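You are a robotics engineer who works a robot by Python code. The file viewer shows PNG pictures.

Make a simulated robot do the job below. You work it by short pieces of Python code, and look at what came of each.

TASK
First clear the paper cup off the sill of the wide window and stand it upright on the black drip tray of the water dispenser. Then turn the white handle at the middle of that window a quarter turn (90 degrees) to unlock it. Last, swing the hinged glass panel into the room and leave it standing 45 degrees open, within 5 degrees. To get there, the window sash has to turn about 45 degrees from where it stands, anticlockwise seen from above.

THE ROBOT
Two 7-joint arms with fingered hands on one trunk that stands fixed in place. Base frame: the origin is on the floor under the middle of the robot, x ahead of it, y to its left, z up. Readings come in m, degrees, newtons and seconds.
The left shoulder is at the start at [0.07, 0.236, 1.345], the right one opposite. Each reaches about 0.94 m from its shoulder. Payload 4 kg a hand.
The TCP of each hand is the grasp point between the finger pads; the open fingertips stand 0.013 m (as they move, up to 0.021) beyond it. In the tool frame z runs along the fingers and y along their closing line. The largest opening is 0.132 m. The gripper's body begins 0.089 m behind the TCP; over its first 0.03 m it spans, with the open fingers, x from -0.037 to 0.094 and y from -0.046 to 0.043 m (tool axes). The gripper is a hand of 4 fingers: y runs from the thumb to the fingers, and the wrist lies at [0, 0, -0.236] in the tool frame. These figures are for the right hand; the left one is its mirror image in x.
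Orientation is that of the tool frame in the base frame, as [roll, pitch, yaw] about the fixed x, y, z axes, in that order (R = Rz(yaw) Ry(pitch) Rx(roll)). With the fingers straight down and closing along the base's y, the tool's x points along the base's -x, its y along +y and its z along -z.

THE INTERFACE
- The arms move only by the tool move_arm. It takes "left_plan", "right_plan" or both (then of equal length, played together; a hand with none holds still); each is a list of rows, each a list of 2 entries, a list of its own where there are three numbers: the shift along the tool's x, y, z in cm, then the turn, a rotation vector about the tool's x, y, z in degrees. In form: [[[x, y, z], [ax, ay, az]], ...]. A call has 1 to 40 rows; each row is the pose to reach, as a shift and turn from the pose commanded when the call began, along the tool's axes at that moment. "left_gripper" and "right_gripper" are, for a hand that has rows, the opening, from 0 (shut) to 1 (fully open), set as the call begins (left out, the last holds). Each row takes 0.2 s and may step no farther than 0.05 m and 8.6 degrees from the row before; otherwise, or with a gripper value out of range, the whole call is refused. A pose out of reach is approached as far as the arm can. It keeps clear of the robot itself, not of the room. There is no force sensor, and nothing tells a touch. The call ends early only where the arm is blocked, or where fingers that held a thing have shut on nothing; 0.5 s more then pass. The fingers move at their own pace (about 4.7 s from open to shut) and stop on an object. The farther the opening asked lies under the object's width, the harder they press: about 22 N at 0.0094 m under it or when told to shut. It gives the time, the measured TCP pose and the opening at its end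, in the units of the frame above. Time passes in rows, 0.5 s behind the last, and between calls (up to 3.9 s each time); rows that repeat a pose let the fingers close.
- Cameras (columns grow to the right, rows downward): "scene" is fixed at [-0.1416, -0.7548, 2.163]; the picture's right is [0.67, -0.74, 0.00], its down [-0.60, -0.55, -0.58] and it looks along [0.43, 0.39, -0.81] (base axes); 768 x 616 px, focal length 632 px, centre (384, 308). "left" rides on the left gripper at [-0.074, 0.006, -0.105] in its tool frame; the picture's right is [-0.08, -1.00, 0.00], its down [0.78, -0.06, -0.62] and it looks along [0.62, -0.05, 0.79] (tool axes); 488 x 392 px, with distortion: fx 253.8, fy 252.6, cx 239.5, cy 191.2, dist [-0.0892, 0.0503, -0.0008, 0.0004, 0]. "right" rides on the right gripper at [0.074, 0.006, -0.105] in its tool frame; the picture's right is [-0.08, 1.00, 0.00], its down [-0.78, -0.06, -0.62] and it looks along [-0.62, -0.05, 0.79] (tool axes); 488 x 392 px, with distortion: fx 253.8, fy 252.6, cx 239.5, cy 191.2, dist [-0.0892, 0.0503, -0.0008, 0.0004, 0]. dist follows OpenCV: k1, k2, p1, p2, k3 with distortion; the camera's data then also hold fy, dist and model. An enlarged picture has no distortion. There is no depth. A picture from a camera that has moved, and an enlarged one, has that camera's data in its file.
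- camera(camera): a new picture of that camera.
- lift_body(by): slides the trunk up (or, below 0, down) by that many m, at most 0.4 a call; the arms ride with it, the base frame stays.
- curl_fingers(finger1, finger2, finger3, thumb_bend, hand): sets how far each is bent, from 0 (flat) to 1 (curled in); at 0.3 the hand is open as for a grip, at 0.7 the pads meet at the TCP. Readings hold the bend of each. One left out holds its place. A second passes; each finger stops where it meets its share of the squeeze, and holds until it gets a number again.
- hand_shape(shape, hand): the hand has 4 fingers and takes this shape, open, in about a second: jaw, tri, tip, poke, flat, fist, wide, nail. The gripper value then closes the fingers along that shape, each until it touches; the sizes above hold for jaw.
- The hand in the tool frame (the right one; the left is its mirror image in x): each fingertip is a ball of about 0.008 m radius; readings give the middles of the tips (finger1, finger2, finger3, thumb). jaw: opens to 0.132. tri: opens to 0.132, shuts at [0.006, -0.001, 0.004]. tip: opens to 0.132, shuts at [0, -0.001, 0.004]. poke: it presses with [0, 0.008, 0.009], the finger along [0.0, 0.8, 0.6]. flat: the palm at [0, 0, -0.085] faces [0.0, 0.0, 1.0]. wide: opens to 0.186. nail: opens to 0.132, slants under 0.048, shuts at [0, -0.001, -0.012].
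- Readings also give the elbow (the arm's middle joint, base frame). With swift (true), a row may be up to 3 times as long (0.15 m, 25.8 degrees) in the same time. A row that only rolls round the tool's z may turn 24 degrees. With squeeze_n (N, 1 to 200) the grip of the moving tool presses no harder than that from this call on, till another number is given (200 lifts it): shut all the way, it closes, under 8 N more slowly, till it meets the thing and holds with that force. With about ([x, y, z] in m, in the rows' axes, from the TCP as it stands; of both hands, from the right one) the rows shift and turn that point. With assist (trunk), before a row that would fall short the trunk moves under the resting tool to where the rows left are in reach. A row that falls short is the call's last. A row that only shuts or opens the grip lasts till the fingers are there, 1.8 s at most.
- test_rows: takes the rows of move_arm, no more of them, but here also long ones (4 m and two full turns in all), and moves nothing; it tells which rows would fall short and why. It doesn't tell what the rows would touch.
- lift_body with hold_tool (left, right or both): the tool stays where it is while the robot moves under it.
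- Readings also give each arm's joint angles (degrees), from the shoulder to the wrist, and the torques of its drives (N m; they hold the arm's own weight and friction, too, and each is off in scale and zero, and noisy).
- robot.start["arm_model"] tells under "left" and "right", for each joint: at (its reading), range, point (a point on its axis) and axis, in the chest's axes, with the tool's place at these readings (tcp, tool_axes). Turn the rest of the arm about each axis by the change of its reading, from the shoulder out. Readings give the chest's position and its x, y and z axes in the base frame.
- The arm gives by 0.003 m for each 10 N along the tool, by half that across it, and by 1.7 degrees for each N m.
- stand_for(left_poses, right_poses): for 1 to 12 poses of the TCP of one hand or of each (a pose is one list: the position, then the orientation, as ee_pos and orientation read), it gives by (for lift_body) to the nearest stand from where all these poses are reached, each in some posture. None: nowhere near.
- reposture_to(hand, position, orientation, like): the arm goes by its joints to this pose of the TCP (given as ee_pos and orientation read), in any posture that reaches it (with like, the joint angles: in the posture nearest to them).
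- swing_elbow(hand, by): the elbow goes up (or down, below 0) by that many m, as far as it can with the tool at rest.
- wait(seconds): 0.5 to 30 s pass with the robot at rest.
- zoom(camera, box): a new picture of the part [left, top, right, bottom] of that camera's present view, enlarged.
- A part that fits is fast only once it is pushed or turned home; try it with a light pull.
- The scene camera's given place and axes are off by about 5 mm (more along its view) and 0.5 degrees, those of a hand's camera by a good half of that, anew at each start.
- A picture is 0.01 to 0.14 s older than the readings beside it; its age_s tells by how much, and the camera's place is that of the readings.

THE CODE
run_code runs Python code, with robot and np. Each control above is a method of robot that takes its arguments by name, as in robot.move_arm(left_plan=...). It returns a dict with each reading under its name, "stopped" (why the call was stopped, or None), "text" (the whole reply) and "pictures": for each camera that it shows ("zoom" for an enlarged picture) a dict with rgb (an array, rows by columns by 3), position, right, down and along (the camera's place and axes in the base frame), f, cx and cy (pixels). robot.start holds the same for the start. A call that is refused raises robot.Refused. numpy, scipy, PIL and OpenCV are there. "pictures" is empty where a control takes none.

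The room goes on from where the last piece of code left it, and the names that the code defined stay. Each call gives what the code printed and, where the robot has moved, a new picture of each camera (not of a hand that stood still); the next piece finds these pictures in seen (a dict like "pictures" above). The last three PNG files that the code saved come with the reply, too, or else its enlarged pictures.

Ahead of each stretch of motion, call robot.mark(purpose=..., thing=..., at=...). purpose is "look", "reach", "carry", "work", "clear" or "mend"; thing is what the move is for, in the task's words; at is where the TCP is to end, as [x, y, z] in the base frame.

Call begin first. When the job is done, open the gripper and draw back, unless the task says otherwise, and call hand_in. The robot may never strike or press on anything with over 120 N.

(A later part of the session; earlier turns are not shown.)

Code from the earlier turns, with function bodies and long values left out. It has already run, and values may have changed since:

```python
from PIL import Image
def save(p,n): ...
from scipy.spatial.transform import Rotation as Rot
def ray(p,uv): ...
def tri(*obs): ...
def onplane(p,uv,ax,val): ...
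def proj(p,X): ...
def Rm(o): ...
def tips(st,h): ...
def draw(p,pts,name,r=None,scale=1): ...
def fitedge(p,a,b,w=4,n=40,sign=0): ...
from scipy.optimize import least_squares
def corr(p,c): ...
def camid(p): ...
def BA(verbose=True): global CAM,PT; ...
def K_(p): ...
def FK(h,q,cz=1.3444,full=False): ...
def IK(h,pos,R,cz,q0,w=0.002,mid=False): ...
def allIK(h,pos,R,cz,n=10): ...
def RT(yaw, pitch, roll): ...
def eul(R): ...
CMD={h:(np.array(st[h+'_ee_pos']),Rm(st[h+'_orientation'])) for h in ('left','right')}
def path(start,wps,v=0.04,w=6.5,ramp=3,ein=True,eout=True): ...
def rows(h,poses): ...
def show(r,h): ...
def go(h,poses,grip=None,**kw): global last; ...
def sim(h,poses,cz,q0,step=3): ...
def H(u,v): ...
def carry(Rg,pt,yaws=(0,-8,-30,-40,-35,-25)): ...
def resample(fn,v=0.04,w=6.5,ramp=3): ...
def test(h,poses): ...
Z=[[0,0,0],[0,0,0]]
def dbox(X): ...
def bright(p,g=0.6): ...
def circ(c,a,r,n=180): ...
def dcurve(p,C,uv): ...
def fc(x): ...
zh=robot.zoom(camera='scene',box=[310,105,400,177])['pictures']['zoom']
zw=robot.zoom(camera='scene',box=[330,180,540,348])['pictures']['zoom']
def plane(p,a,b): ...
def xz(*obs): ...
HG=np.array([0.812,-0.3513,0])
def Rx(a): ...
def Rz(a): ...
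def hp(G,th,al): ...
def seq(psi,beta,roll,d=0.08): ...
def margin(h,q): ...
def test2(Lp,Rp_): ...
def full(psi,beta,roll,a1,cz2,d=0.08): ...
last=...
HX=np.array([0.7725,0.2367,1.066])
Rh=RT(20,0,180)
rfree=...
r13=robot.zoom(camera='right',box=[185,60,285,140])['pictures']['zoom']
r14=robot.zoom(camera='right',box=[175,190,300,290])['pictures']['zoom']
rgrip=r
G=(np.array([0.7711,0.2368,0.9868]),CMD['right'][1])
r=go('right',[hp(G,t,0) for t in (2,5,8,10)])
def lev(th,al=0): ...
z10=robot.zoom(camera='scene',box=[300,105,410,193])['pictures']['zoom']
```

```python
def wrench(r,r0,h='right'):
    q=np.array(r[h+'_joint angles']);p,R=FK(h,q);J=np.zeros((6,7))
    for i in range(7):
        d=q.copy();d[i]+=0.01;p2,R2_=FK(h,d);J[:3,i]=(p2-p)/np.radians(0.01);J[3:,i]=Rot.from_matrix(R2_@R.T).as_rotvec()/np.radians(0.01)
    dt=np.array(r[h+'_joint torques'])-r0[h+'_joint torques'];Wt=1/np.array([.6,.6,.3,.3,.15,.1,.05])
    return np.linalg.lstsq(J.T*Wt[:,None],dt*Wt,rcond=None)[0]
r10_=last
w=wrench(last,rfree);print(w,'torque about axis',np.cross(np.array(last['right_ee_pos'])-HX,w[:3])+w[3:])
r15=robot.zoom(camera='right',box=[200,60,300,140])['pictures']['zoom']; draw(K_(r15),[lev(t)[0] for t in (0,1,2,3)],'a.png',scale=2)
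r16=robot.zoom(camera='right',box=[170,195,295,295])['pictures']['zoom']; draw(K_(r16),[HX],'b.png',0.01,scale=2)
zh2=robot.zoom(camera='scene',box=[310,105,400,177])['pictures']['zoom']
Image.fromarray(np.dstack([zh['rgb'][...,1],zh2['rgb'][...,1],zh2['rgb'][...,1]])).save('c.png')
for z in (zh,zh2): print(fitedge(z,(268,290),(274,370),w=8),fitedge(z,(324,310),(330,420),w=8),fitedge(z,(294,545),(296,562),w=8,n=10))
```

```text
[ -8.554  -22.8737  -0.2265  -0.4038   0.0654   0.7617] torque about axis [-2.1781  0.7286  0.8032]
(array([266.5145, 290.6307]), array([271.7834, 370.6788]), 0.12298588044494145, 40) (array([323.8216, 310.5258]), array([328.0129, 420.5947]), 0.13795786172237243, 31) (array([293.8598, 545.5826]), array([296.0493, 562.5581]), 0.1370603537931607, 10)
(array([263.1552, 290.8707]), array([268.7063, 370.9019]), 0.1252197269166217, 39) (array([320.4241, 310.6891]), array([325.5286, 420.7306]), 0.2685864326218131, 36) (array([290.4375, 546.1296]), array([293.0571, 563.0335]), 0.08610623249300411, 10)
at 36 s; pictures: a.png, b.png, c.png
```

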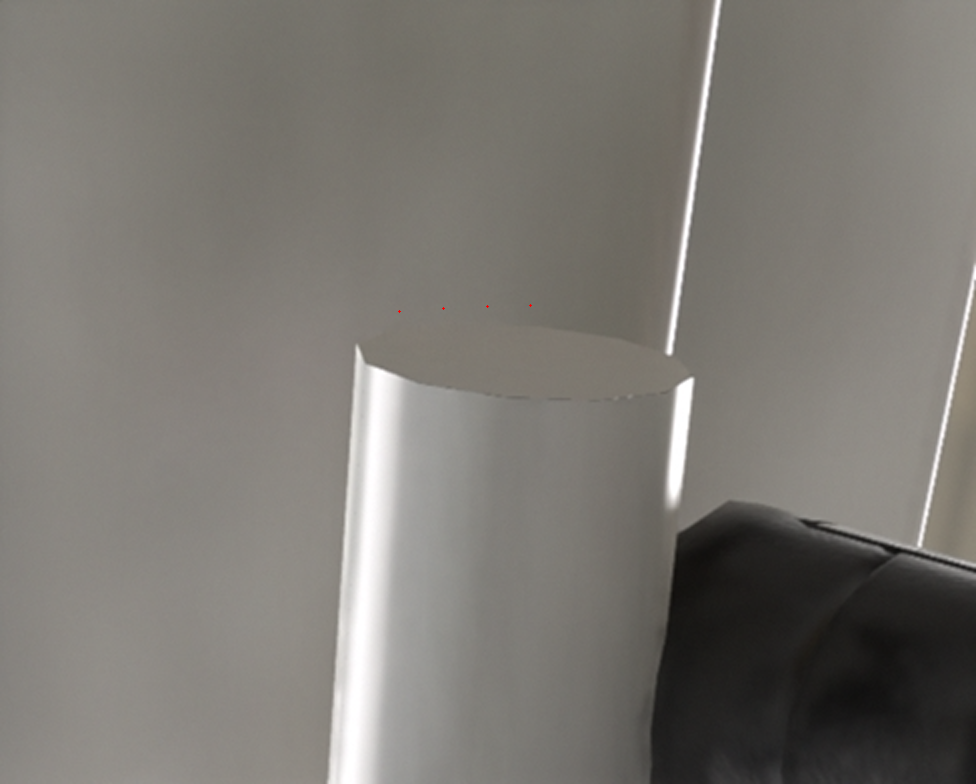

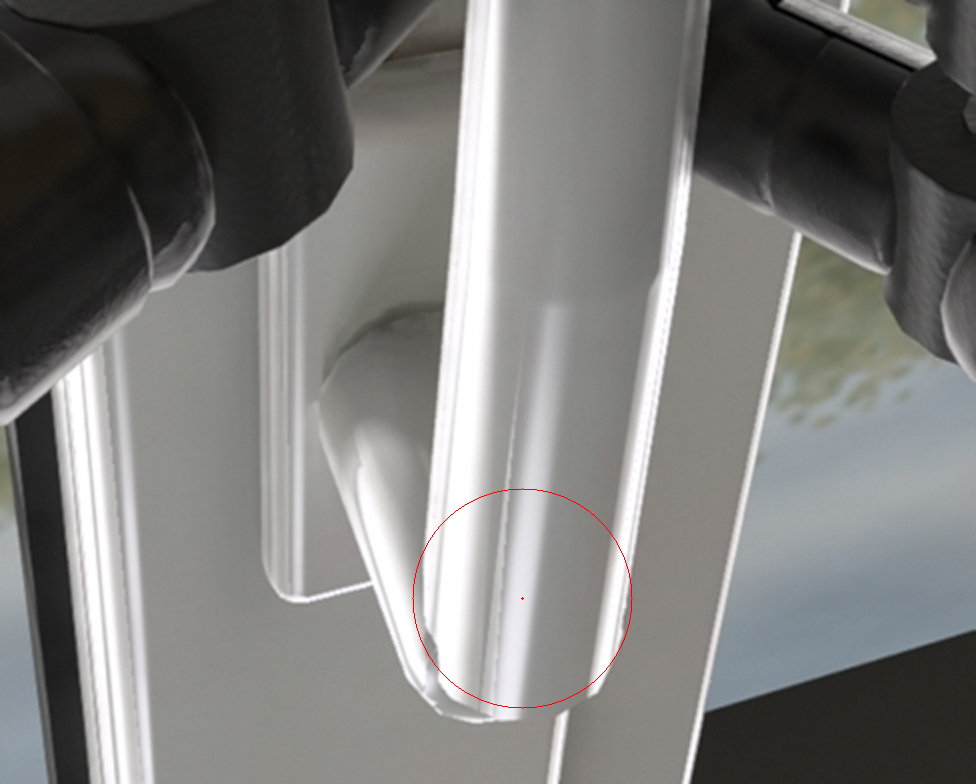

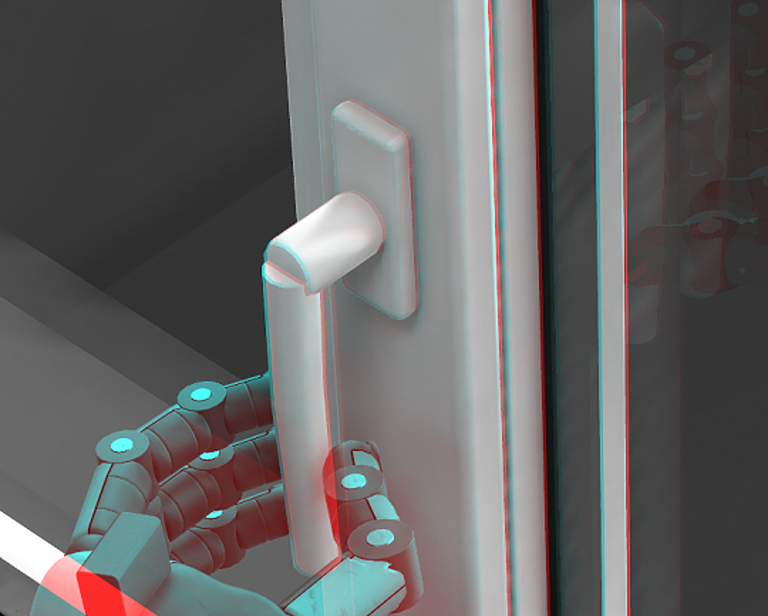

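```python
B=[hp(G,t,0) for t in (8,4,0,-4,-7,-9,-10)]
t=test('right',B+[hp(G,-15,0),hp(G,-20,0),hp(G,-25,0)]);print(t)
t=test('right',B);print(t)
if t.startswith('every'):
    robot.mark(purpose='work',thing='white handle of the window',at=B[-1][0].tolist())
    r=go('right',B);print(r['right_fingertips'])
    w=wrench(last,rfree);print(w,'torque about axis',np.cross(np.array(last['right_ee_pos'])-HX,w[:3])+w[3:])
    z10=robot.zoom(camera='scene',box=[300,105,410,193])['pictures']['zoom']; draw(K_(z10),lev(-10)+lev(0),'a.png',0.008)
```

```text
every row is in reach
every row is in reach
t 37.9 stopped None chest [0.0059, 0.001, 1.124]
  ee_pos [0.7794, 0.2399, 0.986]
  orientation [70.6, 80.3, 90.0]
  opening 0.0091
  bend [0.73, 0.71, 0.7, 0.67]
  joint angles [51.1, -17.3, -60.5, 56.2, 33.5, -24.0, -55.9]
  joint torques [13.62, -21.63, -1.63, 10.48, -2.96, 2.94, 0.33]
  elbow [0.3287, -0.1054, 0.934]
  err [ 0.0083 -0.0107 -0.002 ] [-0.1001  0.1462 -0.8881]
[[0.0229, 0.0032, 0.0011], [-0.0001, 0.0063, 0.0044], [-0.0226, 0.0094, 0.0041], [0.0004, -0.0115, 0.0021]]
[ 2.2201 22.7685 -1.3296  0.8195 -0.9688 -2.0777] torque about axis [ 2.6367 -1.1372 -1.9277]
at 38 s; pictures: scene, right, a.png
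```

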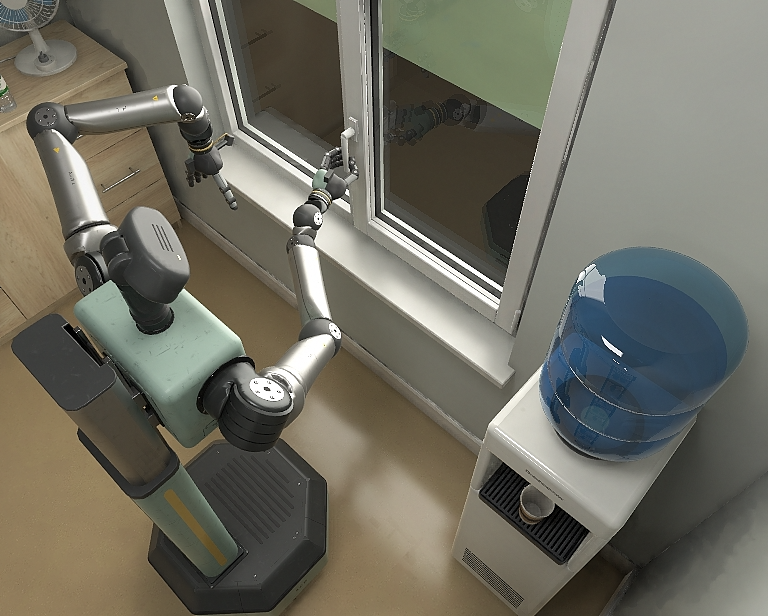

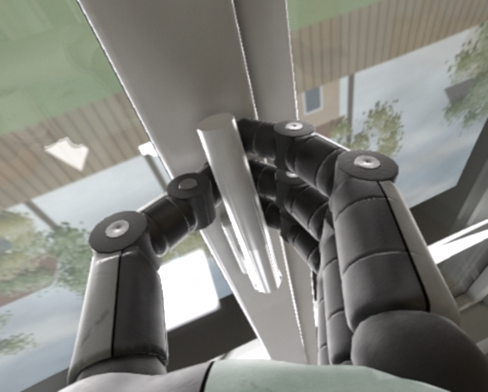

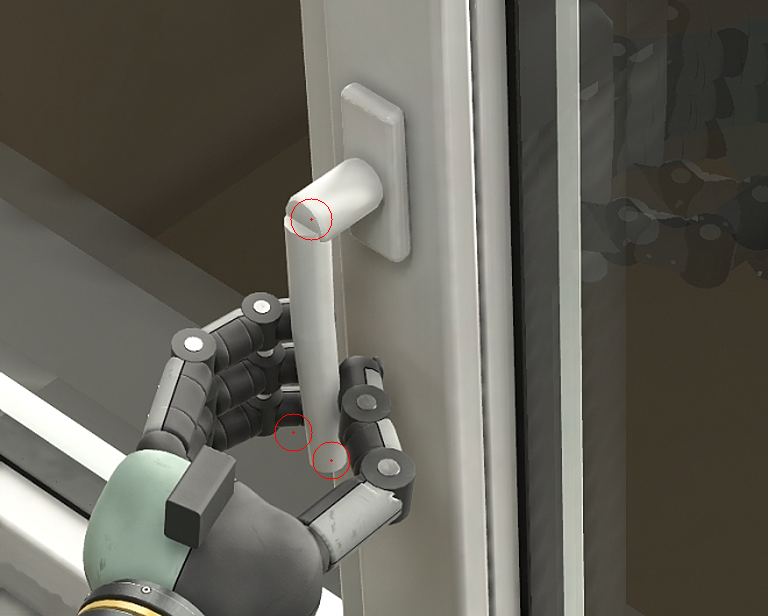

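```python
zh3=robot.zoom(camera='scene',box=[310,105,400,177])['pictures']['zoom']
for z in (zh3,): print(fitedge(z,(268,290),(274,370),w=8),fitedge(z,(324,310),(330,420),w=8),fitedge(z,(294,545),(296,562),w=8,n=10))
def levang(r):
    R=Rm(r['right_orientation']);X=tips(r,'right')[:3].mean(0)-R[:,1]*0.0125-R[:,2]*0.005-HX
    return np.degrees(np.arctan2(-X[1],-X[2]))
def lead(th,l,rot=3,deep=0.002):
    p,R=hp(G,th,0);return p-R[:,1]*l+R[:,2]*deep,Rx(-rot)@R
print(levang(rgrip),levang(r10_),levang(last))
robot.mark(purpose='work',thing='white handle of the window',at=hp(G,90,0)[0].tolist())
for l in (0.022,0.028,0.034):
    B=path(CMD['right'],[lead(0,l)],v=0.006,w=3,ramp=1)
    r=go('right',B);print(r['right_fingertips'])
    w=wrench(last,rfree);a=levang(r);print('lever',a,w)
    if a>3 or r['stopped']: break
z10=robot.zoom(camera='scene',box=[300,105,410,193])['pictures']['zoom']; draw(K_(z10),lev(a)+lev(0),'a.png',0.008)
```

```text
(array([263.1572, 290.8701]), array([268.7013, 370.9017]), 0.12848260513901566, 37) (array([320.402 , 310.6925]), array([325.5706, 420.7315]), 0.29749982752183257, 36) (array([290.4866, 546.0959]), array([292.9993, 563.0198]), 0.1418909872827649, 10)
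0.4080885391756041 -0.03899194532511 2.2175876494947695
t 39.5 stopped None chest [0.0077, 0.0093, 1.1246]
  ee_pos [0.7823, 0.2303, 0.9854]
  orientation [-109.9, 86.8, -89.2]
  opening 0.0032
  bend [0.65, 0.66, 0.68, 0.72]
  joint angles [53.2, -11.5, -62.0, 63.4, 27.9, -32.2, -63.0]
  joint torques [14.62, 7.33, 7.94, 2.96, 5.93, -2.08, -0.13]
  elbow [0.3457, -0.1407, 0.9367]
  err [ 0.0017  0.0134 -0.0015] [ 0.0001 -0.0286  0.401 ]
[[0.0229, 0.0148, 0.0076], [0.0002, 0.0133, 0.007], [-0.0232, 0.0126, 0.0058], [-0.0002, -0.003, -0.0005]]
lever 3.3820860571637974 [-15.7772 -31.4557   0.2585  -0.3091   0.3074   0.1512]
at 40 s; pictures: scene, right, a.png
```

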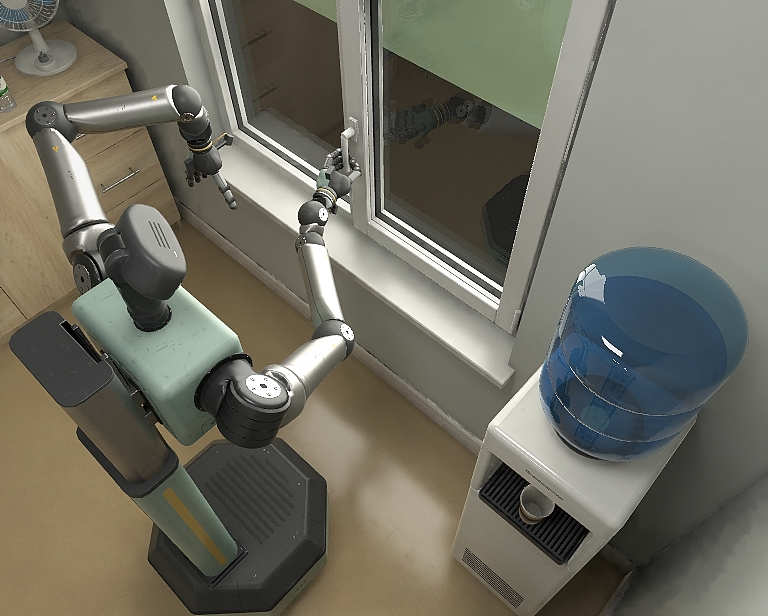

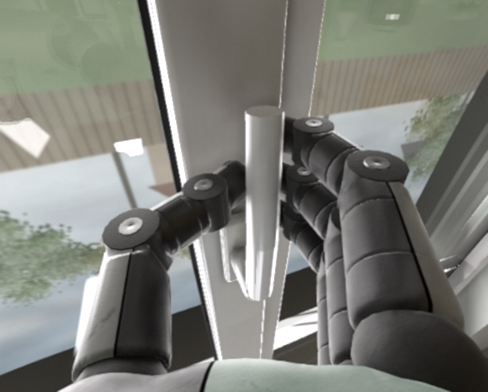

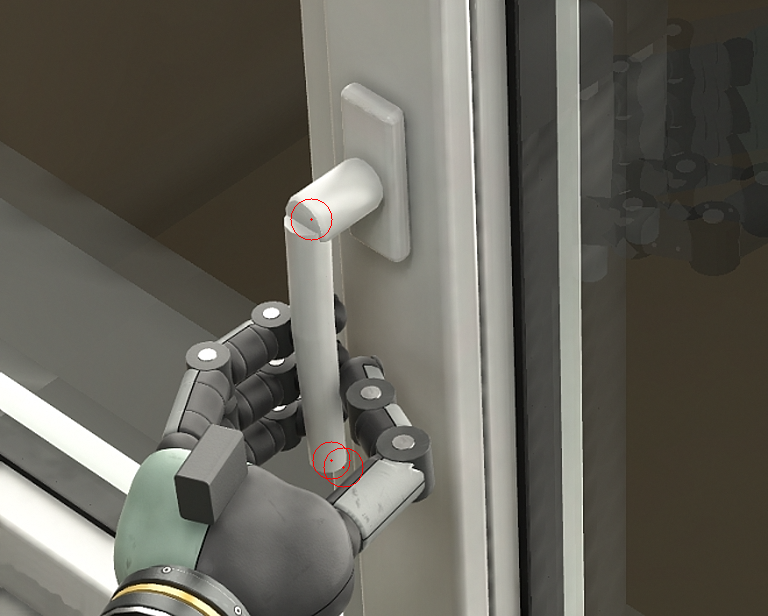

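```python
def crook(th,l,x=0.0245,d=0.085,rot=4):
    return HX+Rx(-th)@np.array([x,-l,-d]),Rx(-th-rot)@G[1]
def look(ths=(0,5,10,15,20),box=[300,105,410,193]):
    w=wrench(last,rfree);print('F',w,last['right_fingertips'])
    z=robot.zoom(camera='scene',box=box)['pictures']['zoom']; draw(K_(z),[lev(t)[0]+[-0.0015,0,0] for t in ths],'a.png');return z
B=path(CMD['right'],[crook(0,0.034)],v=0.005,w=3,ramp=1)
r=go('right',B);z=look()
```

```text
t 41.0 stopped None chest [0.0035, 0.0076, 1.1248]
  ee_pos [0.7903, 0.2229, 0.985]
  orientation [-103.3, 86.1, -82.4]
  opening 0.0028
  bend [0.66, 0.66, 0.67, 0.77]
  joint angles [53.7, -10.9, -61.3, 61.9, 26.1, -30.5, -62.2]
  joint torques [14.11, 19.04, 11.07, -2.17, 7.25, -4.01, -0.05]
  elbow [0.3493, -0.1448, 0.9394]
  err [-0.0067  0.0202  0.004 ] [ 0.3315 -0.4794  0.6178]
F [-12.0125 -46.8905  -1.9392  -0.5275   1.0971   2.5836] [[0.0235, 0.0149, 0.0055], [-0.0007, 0.0139, 0.0069], [-0.0229, 0.0134, 0.0066], [0.0002, 0.0031, -0.0037]]
at 41 s; pictures: scene, right, a.png
```

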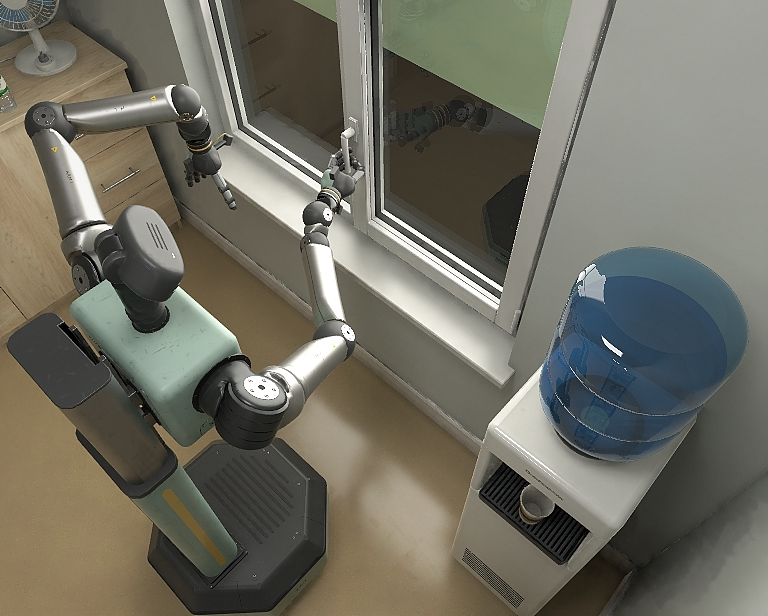

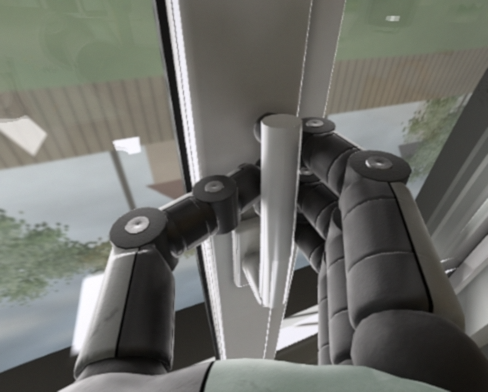

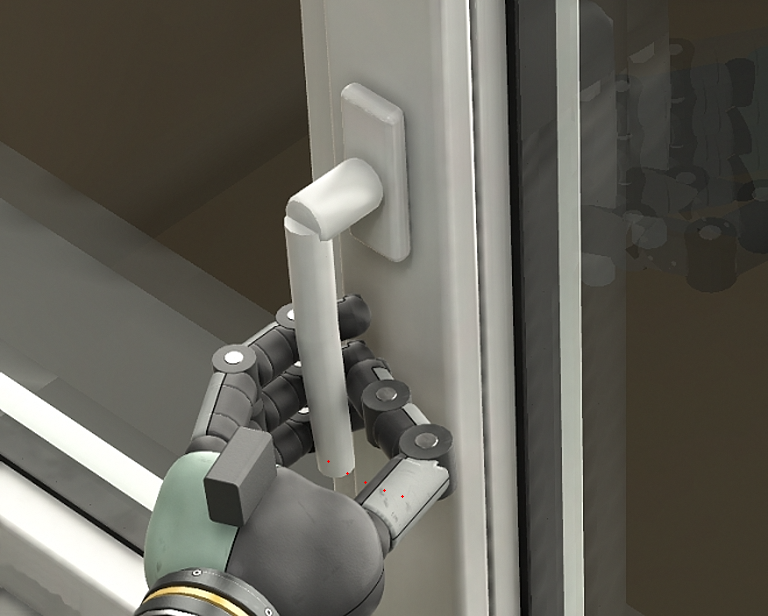

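```python
r=go('right',[crook(t,0.034) for t in (1.5,3.5,5)]);z=look()
```

```text
t 42.1 stopped None chest [0.0032, 0.0087, 1.124]
  ee_pos [0.7901, 0.2151, 0.9865]
  orientation [-108.3, 81.1, -87.7]
  opening 0.0033
  bend [0.66, 0.66, 0.67, 0.77]
  joint angles [54.7, -9.0, -62.0, 64.5, 24.4, -34.4, -64.9]
  joint torques [15.83, 18.06, 11.37, -2.26, 7.27, -4.05, -0.1]
  elbow [0.3533, -0.1543, 0.9444]
  err [-0.0069  0.0197  0.0022] [ 0.3061 -0.3147  0.3259]
F [ -8.0413 -42.2038  -0.6841  -0.4024   0.7403   1.3393] [[0.0235, 0.0149, 0.0055], [-0.0007, 0.0139, 0.0069], [-0.0229, 0.0134, 0.0066], [0.0002, 0.0031, -0.0037]]
at 42 s; pictures: scene, right, a.png
```

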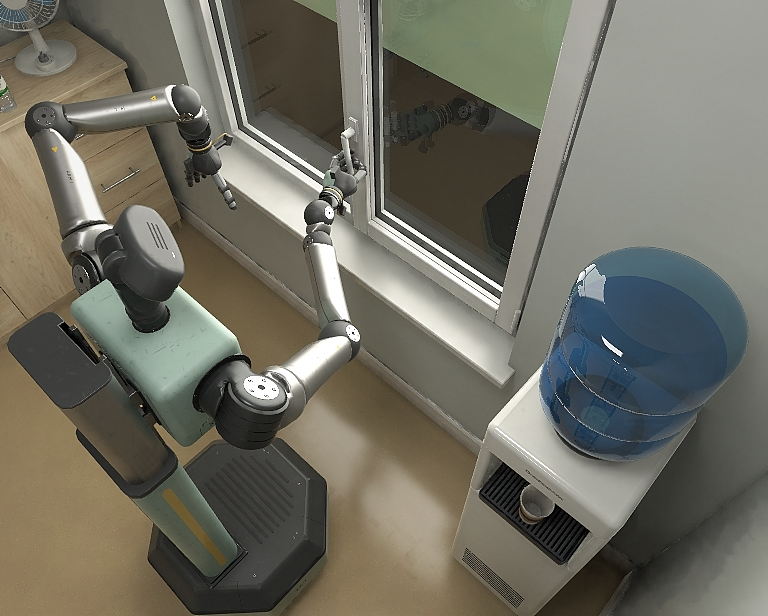

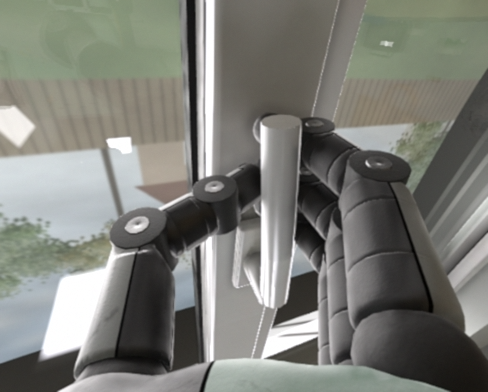

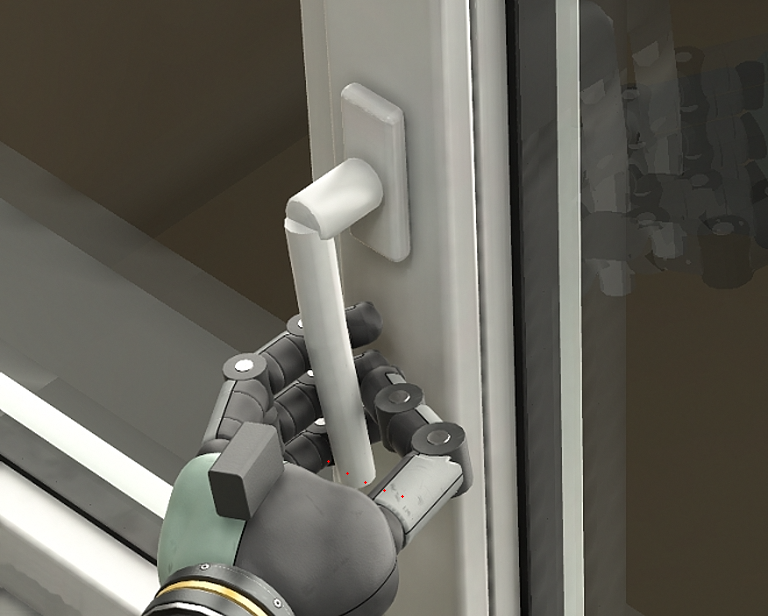

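```python
ths=[7,10]+list(np.linspace(14,60,12))+[63,65]
B=[crook(t,0.034,x=0.0245-0.003*(t-5)/60) for t in ths]
t=test('right',B+[crook(t,0.034,x=0.0215) for t in (75,90)]);print(t)
if t.startswith('every'):
    r=go('right',B);z=look((60,65,70,75,80,85,90),[320,105,430,193])
```

```text
every row is in reach
t 45.7 stopped None chest [0.0084, 0.0067, 1.1255]
  ee_pos [0.7923, 0.1542, 1.0439]
  orientation [-110.2, 20.6, -89.6]
  opening 0.0035
  bend [0.66, 0.66, 0.67, 0.77]
  joint angles [72.1, -2.8, -63.6, 72.3, -7.3, -68.3, -89.8]
  joint torques [31.68, 9.0, 14.41, 4.05, 5.65, -1.96, -0.26]
  elbow [0.4019, -0.19, 1.0324]
  err [-0.0017  0.0089 -0.017 ] [-0.1998 -0.0965  0.3705]
F [  3.3529 -27.9488  20.6237   0.246   -2.1445   0.7404] [[0.0235, 0.0149, 0.0055], [-0.0007, 0.0139, 0.0069], [-0.0234, 0.0114, 0.0062], [0.0002, 0.0031, -0.0037]]
at 46 s; pictures: scene, right, a.png
```

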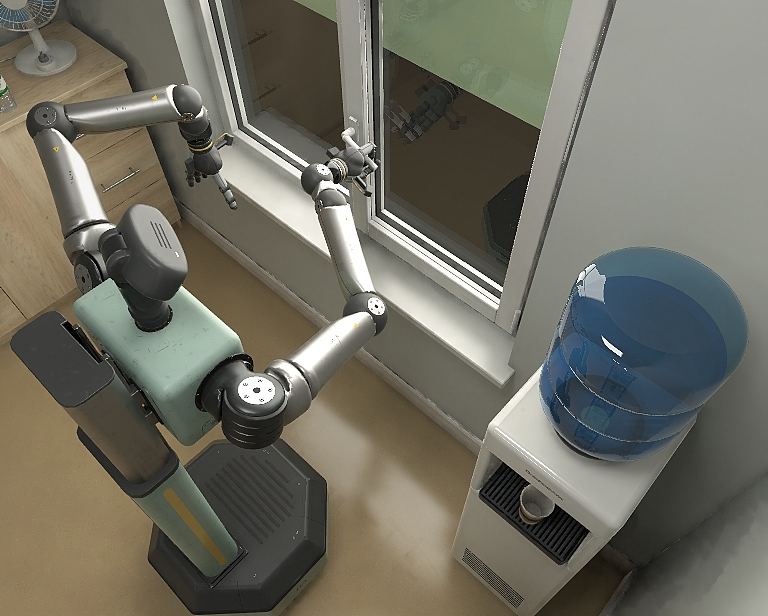

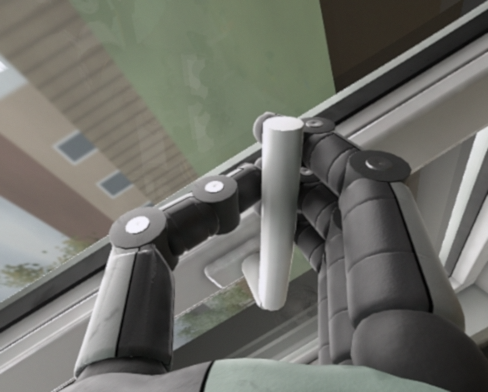

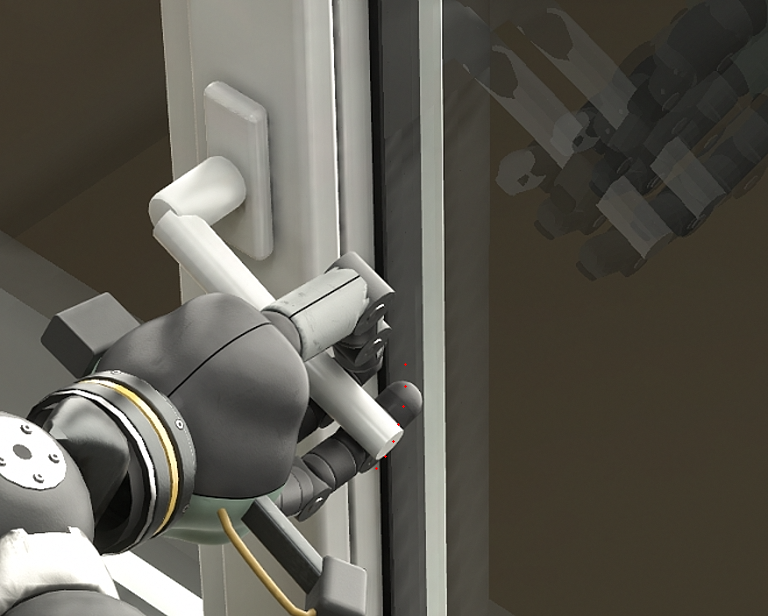

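```python
B=[crook(t,0.034,x=0.0215) for t in (67,70,74,78,81.5,84,85.5)]
r=go('right',B);z=look((75,80,85,90,95,100),[320,105,430,193])
```

```text
t 47.7 stopped None chest [0.0073, 0.003, 1.1243]
  ee_pos [0.7931, 0.1494, 1.0788]
  orientation [-110.3, -0.2, -90.2]
  opening 0.0038
  bend [0.67, 0.66, 0.67, 0.77]
  joint angles [79.3, -7.9, -62.9, 64.9, -18.5, -75.6, -98.9]
  joint torques [37.67, 1.23, 13.24, 7.72, 5.99, 0.7, -0.07]
  elbow [0.4068, -0.1631, 1.0737]
  err [-0.0009  0.0001 -0.0144] [-0.5001  0.0009 -0.1937]
F [16.9572 -8.3333 30.6089 -0.0345 -1.6058  0.0985] [[0.0236, 0.0141, 0.0052], [-0.0007, 0.0139, 0.0069], [-0.0229, 0.013, 0.0061], [0.0, 0.0045, -0.0056]]
at 48 s; pictures: scene, right, a.png
```

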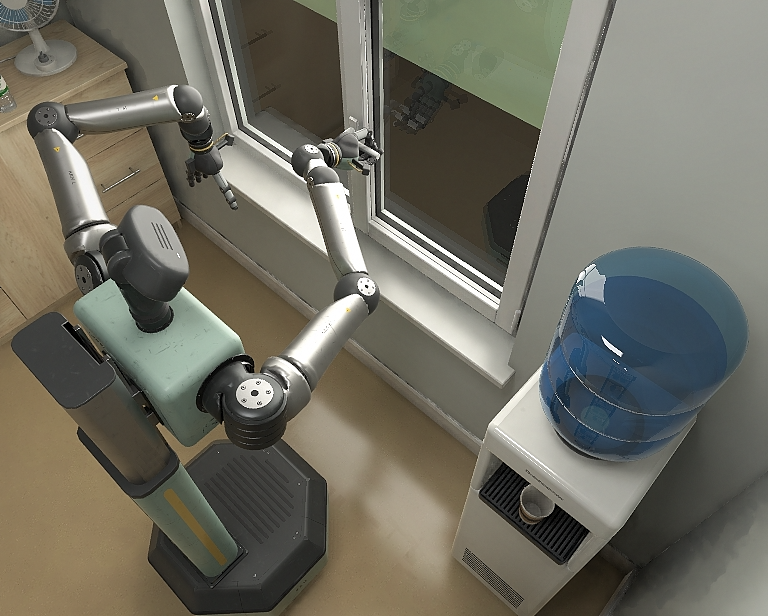

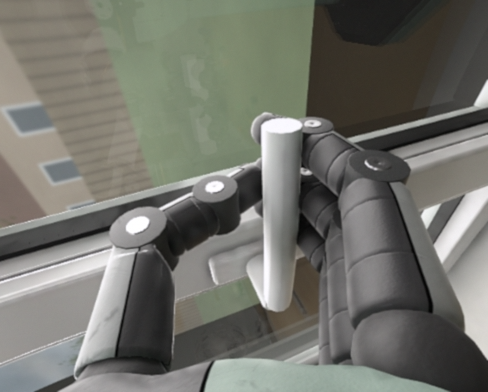

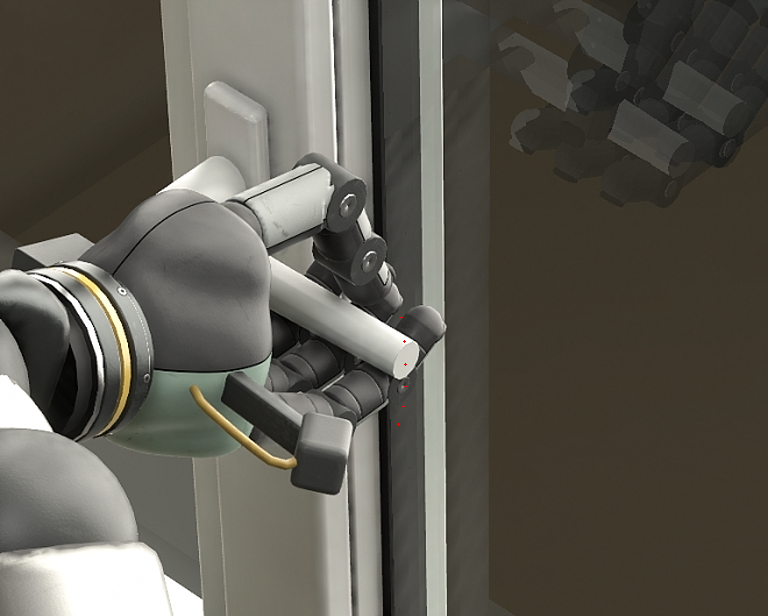

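```python
R90=CMD['right'][1]
Lc=np.array([0.7725,0.1495,1.0673]);V=Lc+R90[:,2]*0.005+R90[:,1]*0.001
def sw(al,p=None):
    p=V if p is None else p
    return HG+Rz(al)@(p-HG),Rz(al)@R90
p0=CMD['right'][0]
B=[(p0+[-0.001,0,-0.005],R90),(p0+[-0.003,0,-0.013],R90),(p0+[-0.009,0,-0.020],R90)]+[sw(a) for a in (0,0.7,1.5,2.5,3.7,5,6.5,8,9.4,10.5,11.3,11.8,12)]
dz=np.array([0,0,-0.30])
t=test('right',B+[(sw(a)[0]+dz,sw(a)[1]) for a in (12,20,30,40,47)]);print(t)
if t.startswith('every'):
    robot.mark(purpose='work',thing='hinged glass panel (window sash)',at=sw(45)[0].tolist())
    r=go('right',B[:7],grip=0.05)
    e=np.array(r['right_ee_pos'])-CMD['right'][0];print(r['right_fingertips'])
    if not r['stopped'] and np.linalg.norm(e)<0.006 and r['right_opening']<0.011:
        r=go('right',B[7:]);print(r['right_fingertips'])
    z=robot.zoom(camera='scene',box=[280,110,410,214])['pictures']['zoom'];save(z,'a.png')
```

```text
every row is in reach
t 49.6 stopped None chest [0.0038, 0.001, 1.1232]
  ee_pos [0.7546, 0.147, 1.0629]
  orientation [-110.2, 0.6, -87.7]
  opening 0.0075
  bend [0.68, 0.68, 0.68, 0.68]
  joint angles [74.9, -3.8, -63.3, 76.4, -19.9, -79.2, -97.1]
  joint torques [16.73, -2.38, 5.85, 3.21, 1.16, 0.07, 0.06]
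  elbow [0.4056, -0.1862, 1.0464]
  err [-0.0004 -0.0005 -0.0017] [ 0.3038 -0.0874 -0.1945]
[[0.0226, 0.011, 0.0046], [-0.0003, 0.0118, 0.005], [-0.024, 0.0109, 0.0057], [0.0006, -0.0126, 0.0026]]
t 51.9 stopped None chest [0.0038, 0.0008, 1.1232]
  ee_pos [0.6729, 0.1315, 1.0629]
  orientation [-110.2, 0.5, -77.9]
  opening 0.0052
  bend [0.68, 0.68, 0.68, 0.69]
  joint angles [62.9, 2.2, -53.7, 100.0, -29.5, -84.3, -100.7]
  joint torques [15.23, -3.17, 5.36, 3.34, 0.91, 0.13, 0.01]
  elbow [0.388, -0.2234, 0.983]
  err [-0.0006  0.0002 -0.0017] [ 0.2164 -0.0561  0.1056]
[[0.0226, 0.011, 0.0046], [0.0002, 0.0118, 0.0054], [-0.024, 0.0109, 0.0057], [0.0003, -0.0119, 0.0037]]
at 52 s; pictures: scene, right, a.png
```

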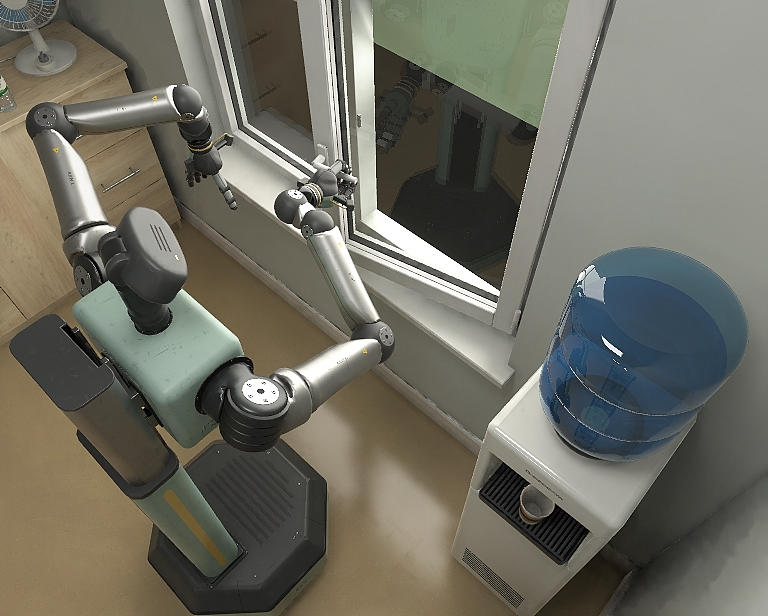

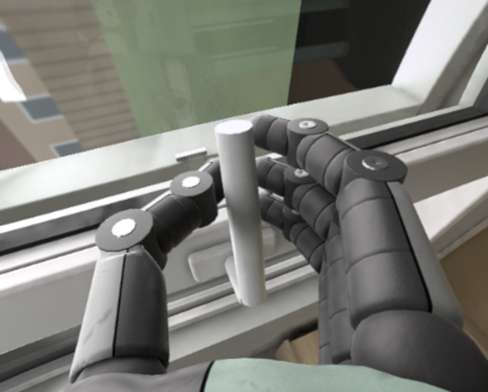

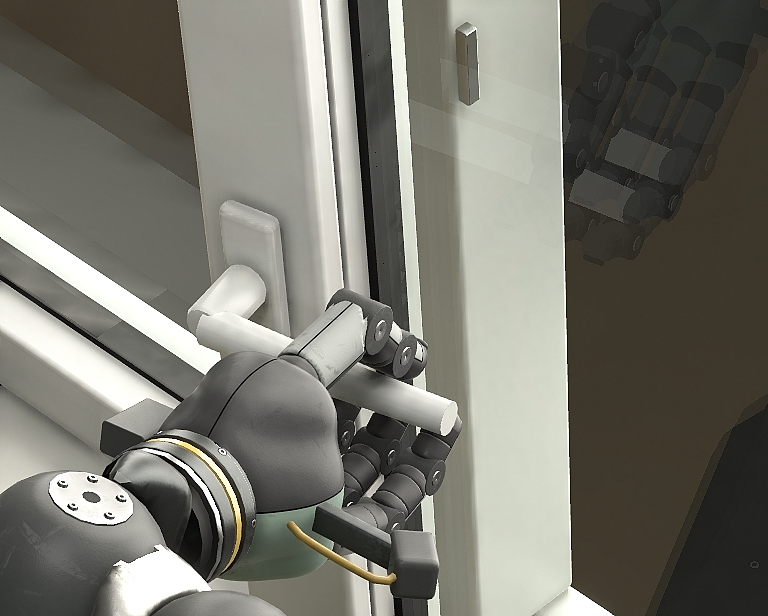

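```python
r=robot.lift_body(by=0.30,hold_tool='right');last=r;show(r,'right');print(r['left_ee_pos'],r['trunk travel left (down, up)'])
def sashpts(al):
    return [HG+Rz(al)@(np.array(X)-HG) for X in [(0.7724,0.2378,1.066),(0.8068,0.2237,1.099),(0.8166,0.265,0.6654),(0.8166,0.2078,0.6654),(0.8166,0,0.6654),(0.774,0.116,1.066)]]
z=robot.zoom(camera='scene',box=[260,120,440,264])['pictures']['zoom'];draw(K_(z),sashpts(12),'a.png')
p,R=sw(45)
print(test('right',[sw(a) for a in (15,20,25,30,35,40,45,47,45)]+[(p+Rz(45)@np.array([-0.05,0,0.005]),R),(p+Rz(45)@np.array([-0.11,-0.05,-0.03]),R)]))
```

```text
t 56.7 stopped None chest [0.0046, 0.0029, 1.4256]
  ee_pos [0.6741, 0.1306, 1.0635]
  orientation [-110.2, 0.5, -78.0]
  opening 0.0059
  bend [0.68, 0.68, 0.68, 0.69]
  joint angles [72.0, 4.7, -114.9, 82.9, 11.7, -66.8, -80.1]
  joint torques [14.65, -2.47, 6.1, 1.26, 1.19, -0.09, 0.04]
  elbow [0.3989, -0.2357, 1.3071]
  err [ 0.0006 -0.0007 -0.0011] [ 0.2163 -0.0563  0.0056]
[0.4591, 0.4219, 1.2713] [-0.904, 0.036]
every row is in reach
at 57 s; pictures: scene, left, a.png
```

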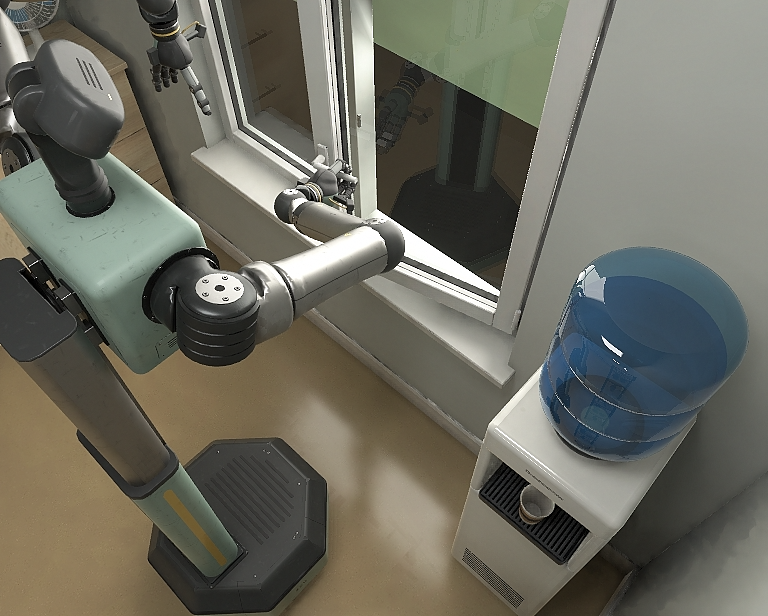

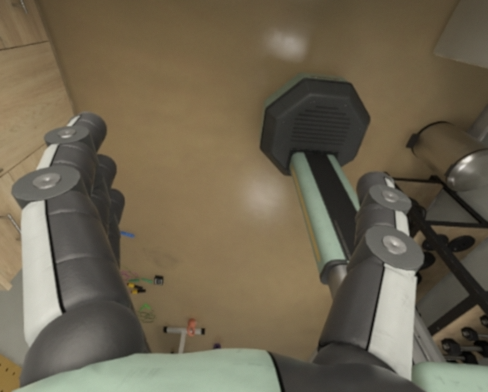

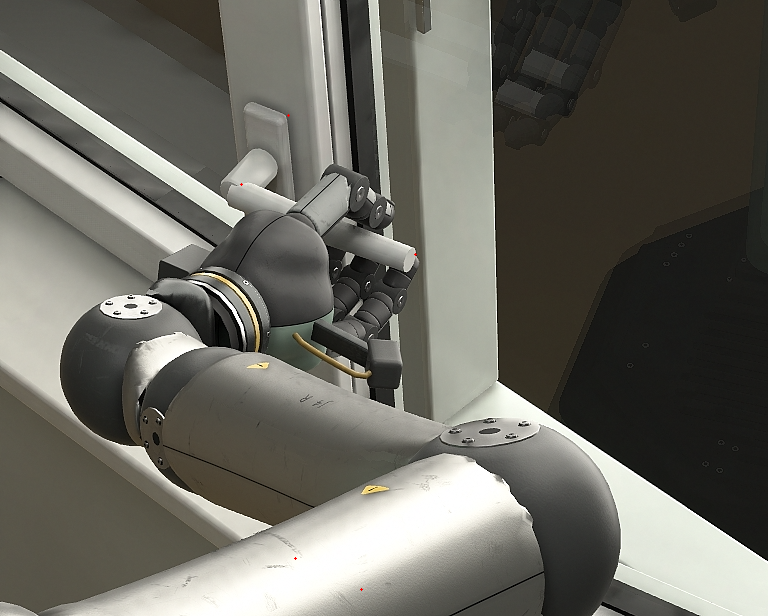

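```python
n=28;u=(np.arange(n)+1)/n;al=12+32.5*(1-np.cos(np.pi*u))/2
B=[sw(a) for a in al]
t=test('right',B);print(t)
def sashang(p,uv,X0):
    s=least_squares(lambda a:proj(K_(p),HG+Rz(a[0])@(np.array(X0)-HG))-uv,[40.]);return s.x[0],s.fun
if t.startswith('every'):
    r=go('right',B);print(r['right_fingertips'])
```

```text
every row is in reach
t 63.5 stopped None chest [0.0045, -0.0002, 1.4254]
  ee_pos [0.437, -0.0202, 1.0629]
  orientation [-110.1, 0.3, -45.6]
  opening 0.0062
  bend [0.68, 0.68, 0.68, 0.68]
  joint angles [66.4, 46.4, -135.5, 129.4, 51.6, -29.8, -135.8]
  joint torques [8.21, 3.69, 2.86, 4.59, 0.65, 0.6, 0.04]
  elbow [0.2946, -0.4698, 1.3016]
  err [ 0.0011 -0.0015 -0.0017] [ 0.14   -0.1429 -0.0948]
[[0.0226, 0.011, 0.0046], [0.0002, 0.0118, 0.0054], [-0.024, 0.0109, 0.0057], [0.0, -0.0134, 0.0048]]
at 63 s; pictures: scene, right
```

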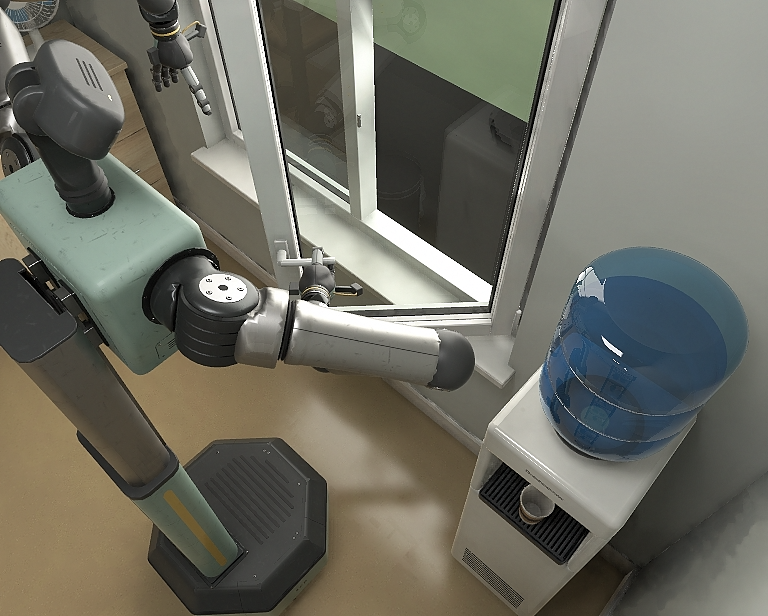

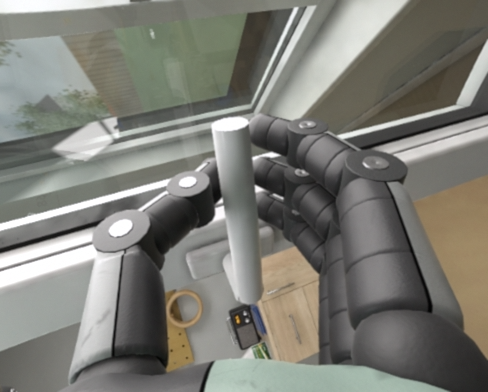

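```python
zs1=robot.zoom(camera='scene',box=[250,215,370,311])['pictures']['zoom'];draw(K_(zs1),sashpts(45)+sashpts(40)[:1]+sashpts(50)[:1],'a.png')
zs2=robot.zoom(camera='scene',box=[330,240,540,408])['pictures']['zoom'];save(zs2,'b.png')
```

```text
at 63 s; pictures: a.png, b.png
```

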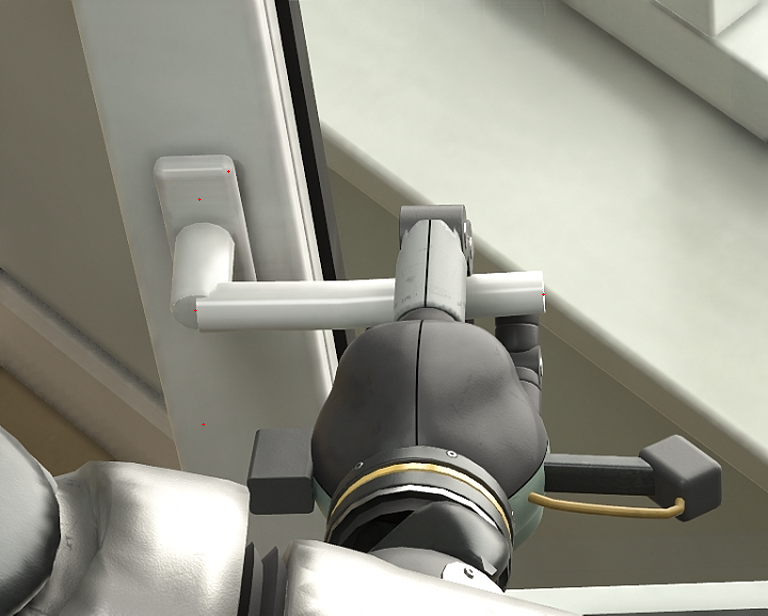

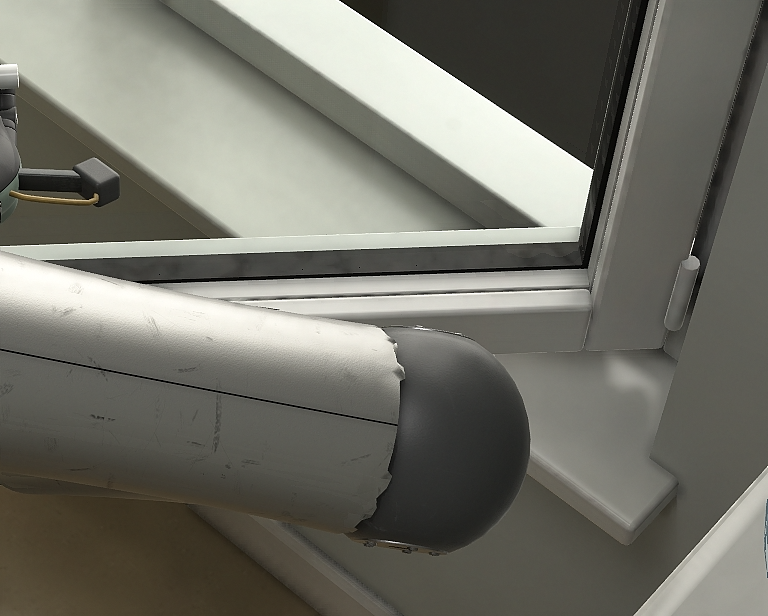

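```python
def edgeang(p,a,b):
    A,B_,s,n=fitedge(p,a,b,w=5);d=onplane(K_(p),A,2,0.73)-onplane(K_(p),B_,2,0.73);return np.degrees(np.arctan2(-d[0],d[1])),s,n
a0=edgeang(zw,(215,118),(620,388));a1=edgeang(zs2,(60,260),(560,242));print(a0,a1,sashang(zs1,(198,309),PT['neck']))
if abs(a1[0]-45)<2.5:
    p,R=CMD['right']
    pe=p+Rz(45)@np.array([-0.105,-0.04,-0.025])
    B=path(CMD['right'],[(p+Rz(45)@np.array([-0.04,-0.005,0.006]),R),(pe,R)],v=0.025)
    t=test('right',B);print(t)
    if t.startswith('every'):
        robot.mark(purpose='clear',thing='white handle of the window',at=pe.tolist())
        r=robot.move_arm(right_plan=[Z],right_gripper=0.42);last=r;show(r,'right')
        if r['right_opening']>0.04: r=go('right',B)
        zs3=robot.zoom(camera='scene',box=[250,215,370,311])['pictures']['zoom'];draw(K_(zs3),sashpts(45)+sashpts(40)[:1]+sashpts(50)[:1],'a.png')
```

```text
(np.float64(-0.05898101380787646), 0.10116828750043672, 40) (np.float64(44.83998626096902), 0.14221810653465422, 40) (np.float64(44.97745711748989), array([-3.0258,  0.0507]))
every row is in reach
t 64.8 stopped None chest [0.0044, -0.0003, 1.4253]
  ee_pos [0.4356, -0.0202, 1.0619]
  orientation [-110.1, 0.3, -45.6]
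  opening 0.0543
  bend [0.54, 0.53, 0.54, 0.54]
  joint angles [66.3, 46.5, -135.5, 129.3, 51.6, -29.7, -135.8]
  joint torques [9.27, 2.54, 3.79, 4.95, 1.16, 0.81, 0.0]
  elbow [0.2946, -0.4698, 1.3016]
  err [-0.0003 -0.0015 -0.0027] [ 0.14   -0.1429 -0.0948]
t 67.3 stopped None chest [0.0034, 0.0006, 1.4247]
  ee_pos [0.3881, -0.1218, 1.0367]
  orientation [-110.2, 0.3, -45.7]
  opening 0.0546
  bend [0.54, 0.53, 0.53, 0.53]
  joint angles [48.9, 69.7, -123.7, 130.7, 41.8, -8.9, -141.2]
  joint torques [5.7, 7.25, 2.91, 5.51, 1.03, 0.79, -0.05]
  elbow [0.1673, -0.5512, 1.3182]
  err [-0.0018 -0.0005 -0.0029] [ 0.0699 -0.0716 -0.1942]
at 67 s; pictures: scene, right, a.png
```

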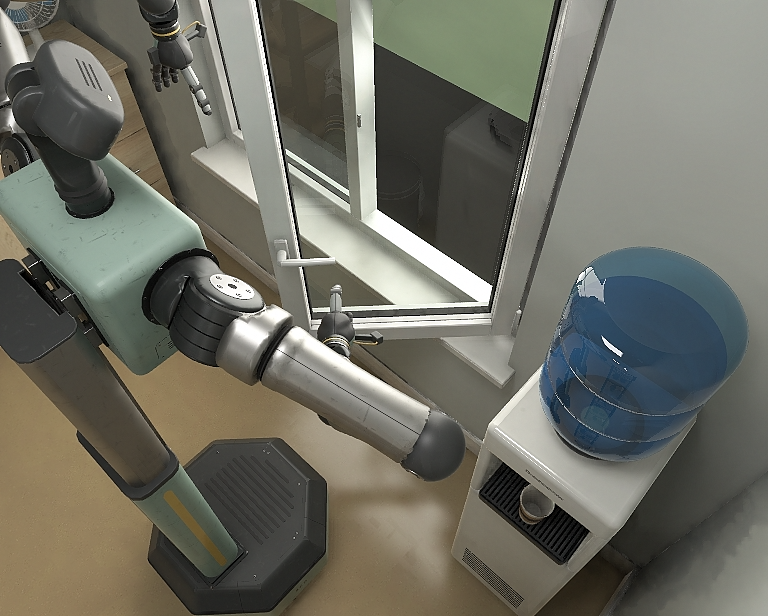

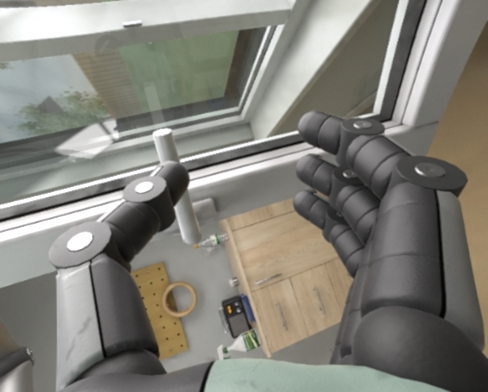

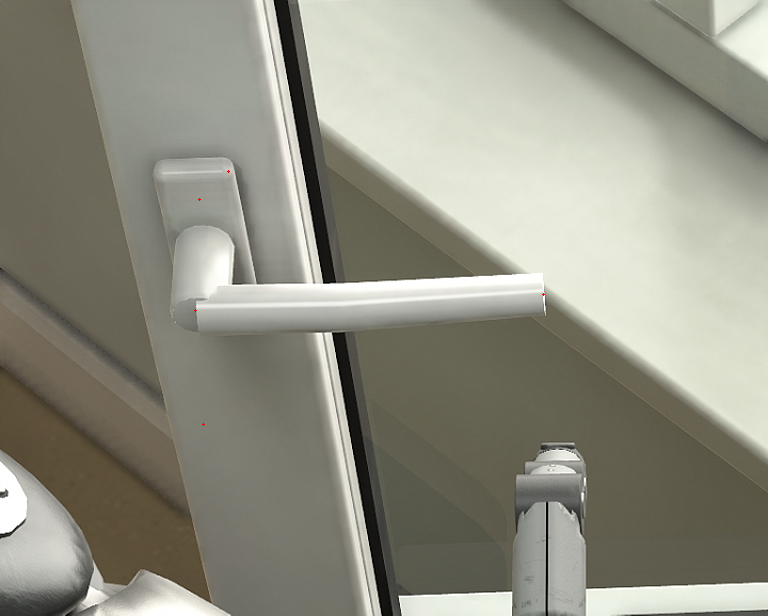

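```python
za_=robot.zoom(camera='scene',box=[330,240,540,408])['pictures']['zoom'];print(edgeang(za_,(120,258),(560,242)))
robot.wait(seconds=2)
zb_=robot.zoom(camera='scene',box=[330,240,540,408])['pictures']['zoom'];print(edgeang(zb_,(120,258),(560,242)))
z8b=robot.zoom(camera='scene',box=[460,450,590,554])['pictures']['zoom']; save(bright(z8b,0.8),'b.png')
```

```text
(np.float64(44.97898930332235), 0.1584292090946423, 40)
(np.float64(44.97898930332235), 0.1584292090946423, 40)
at 69 s; pictures: scene, b.png
```

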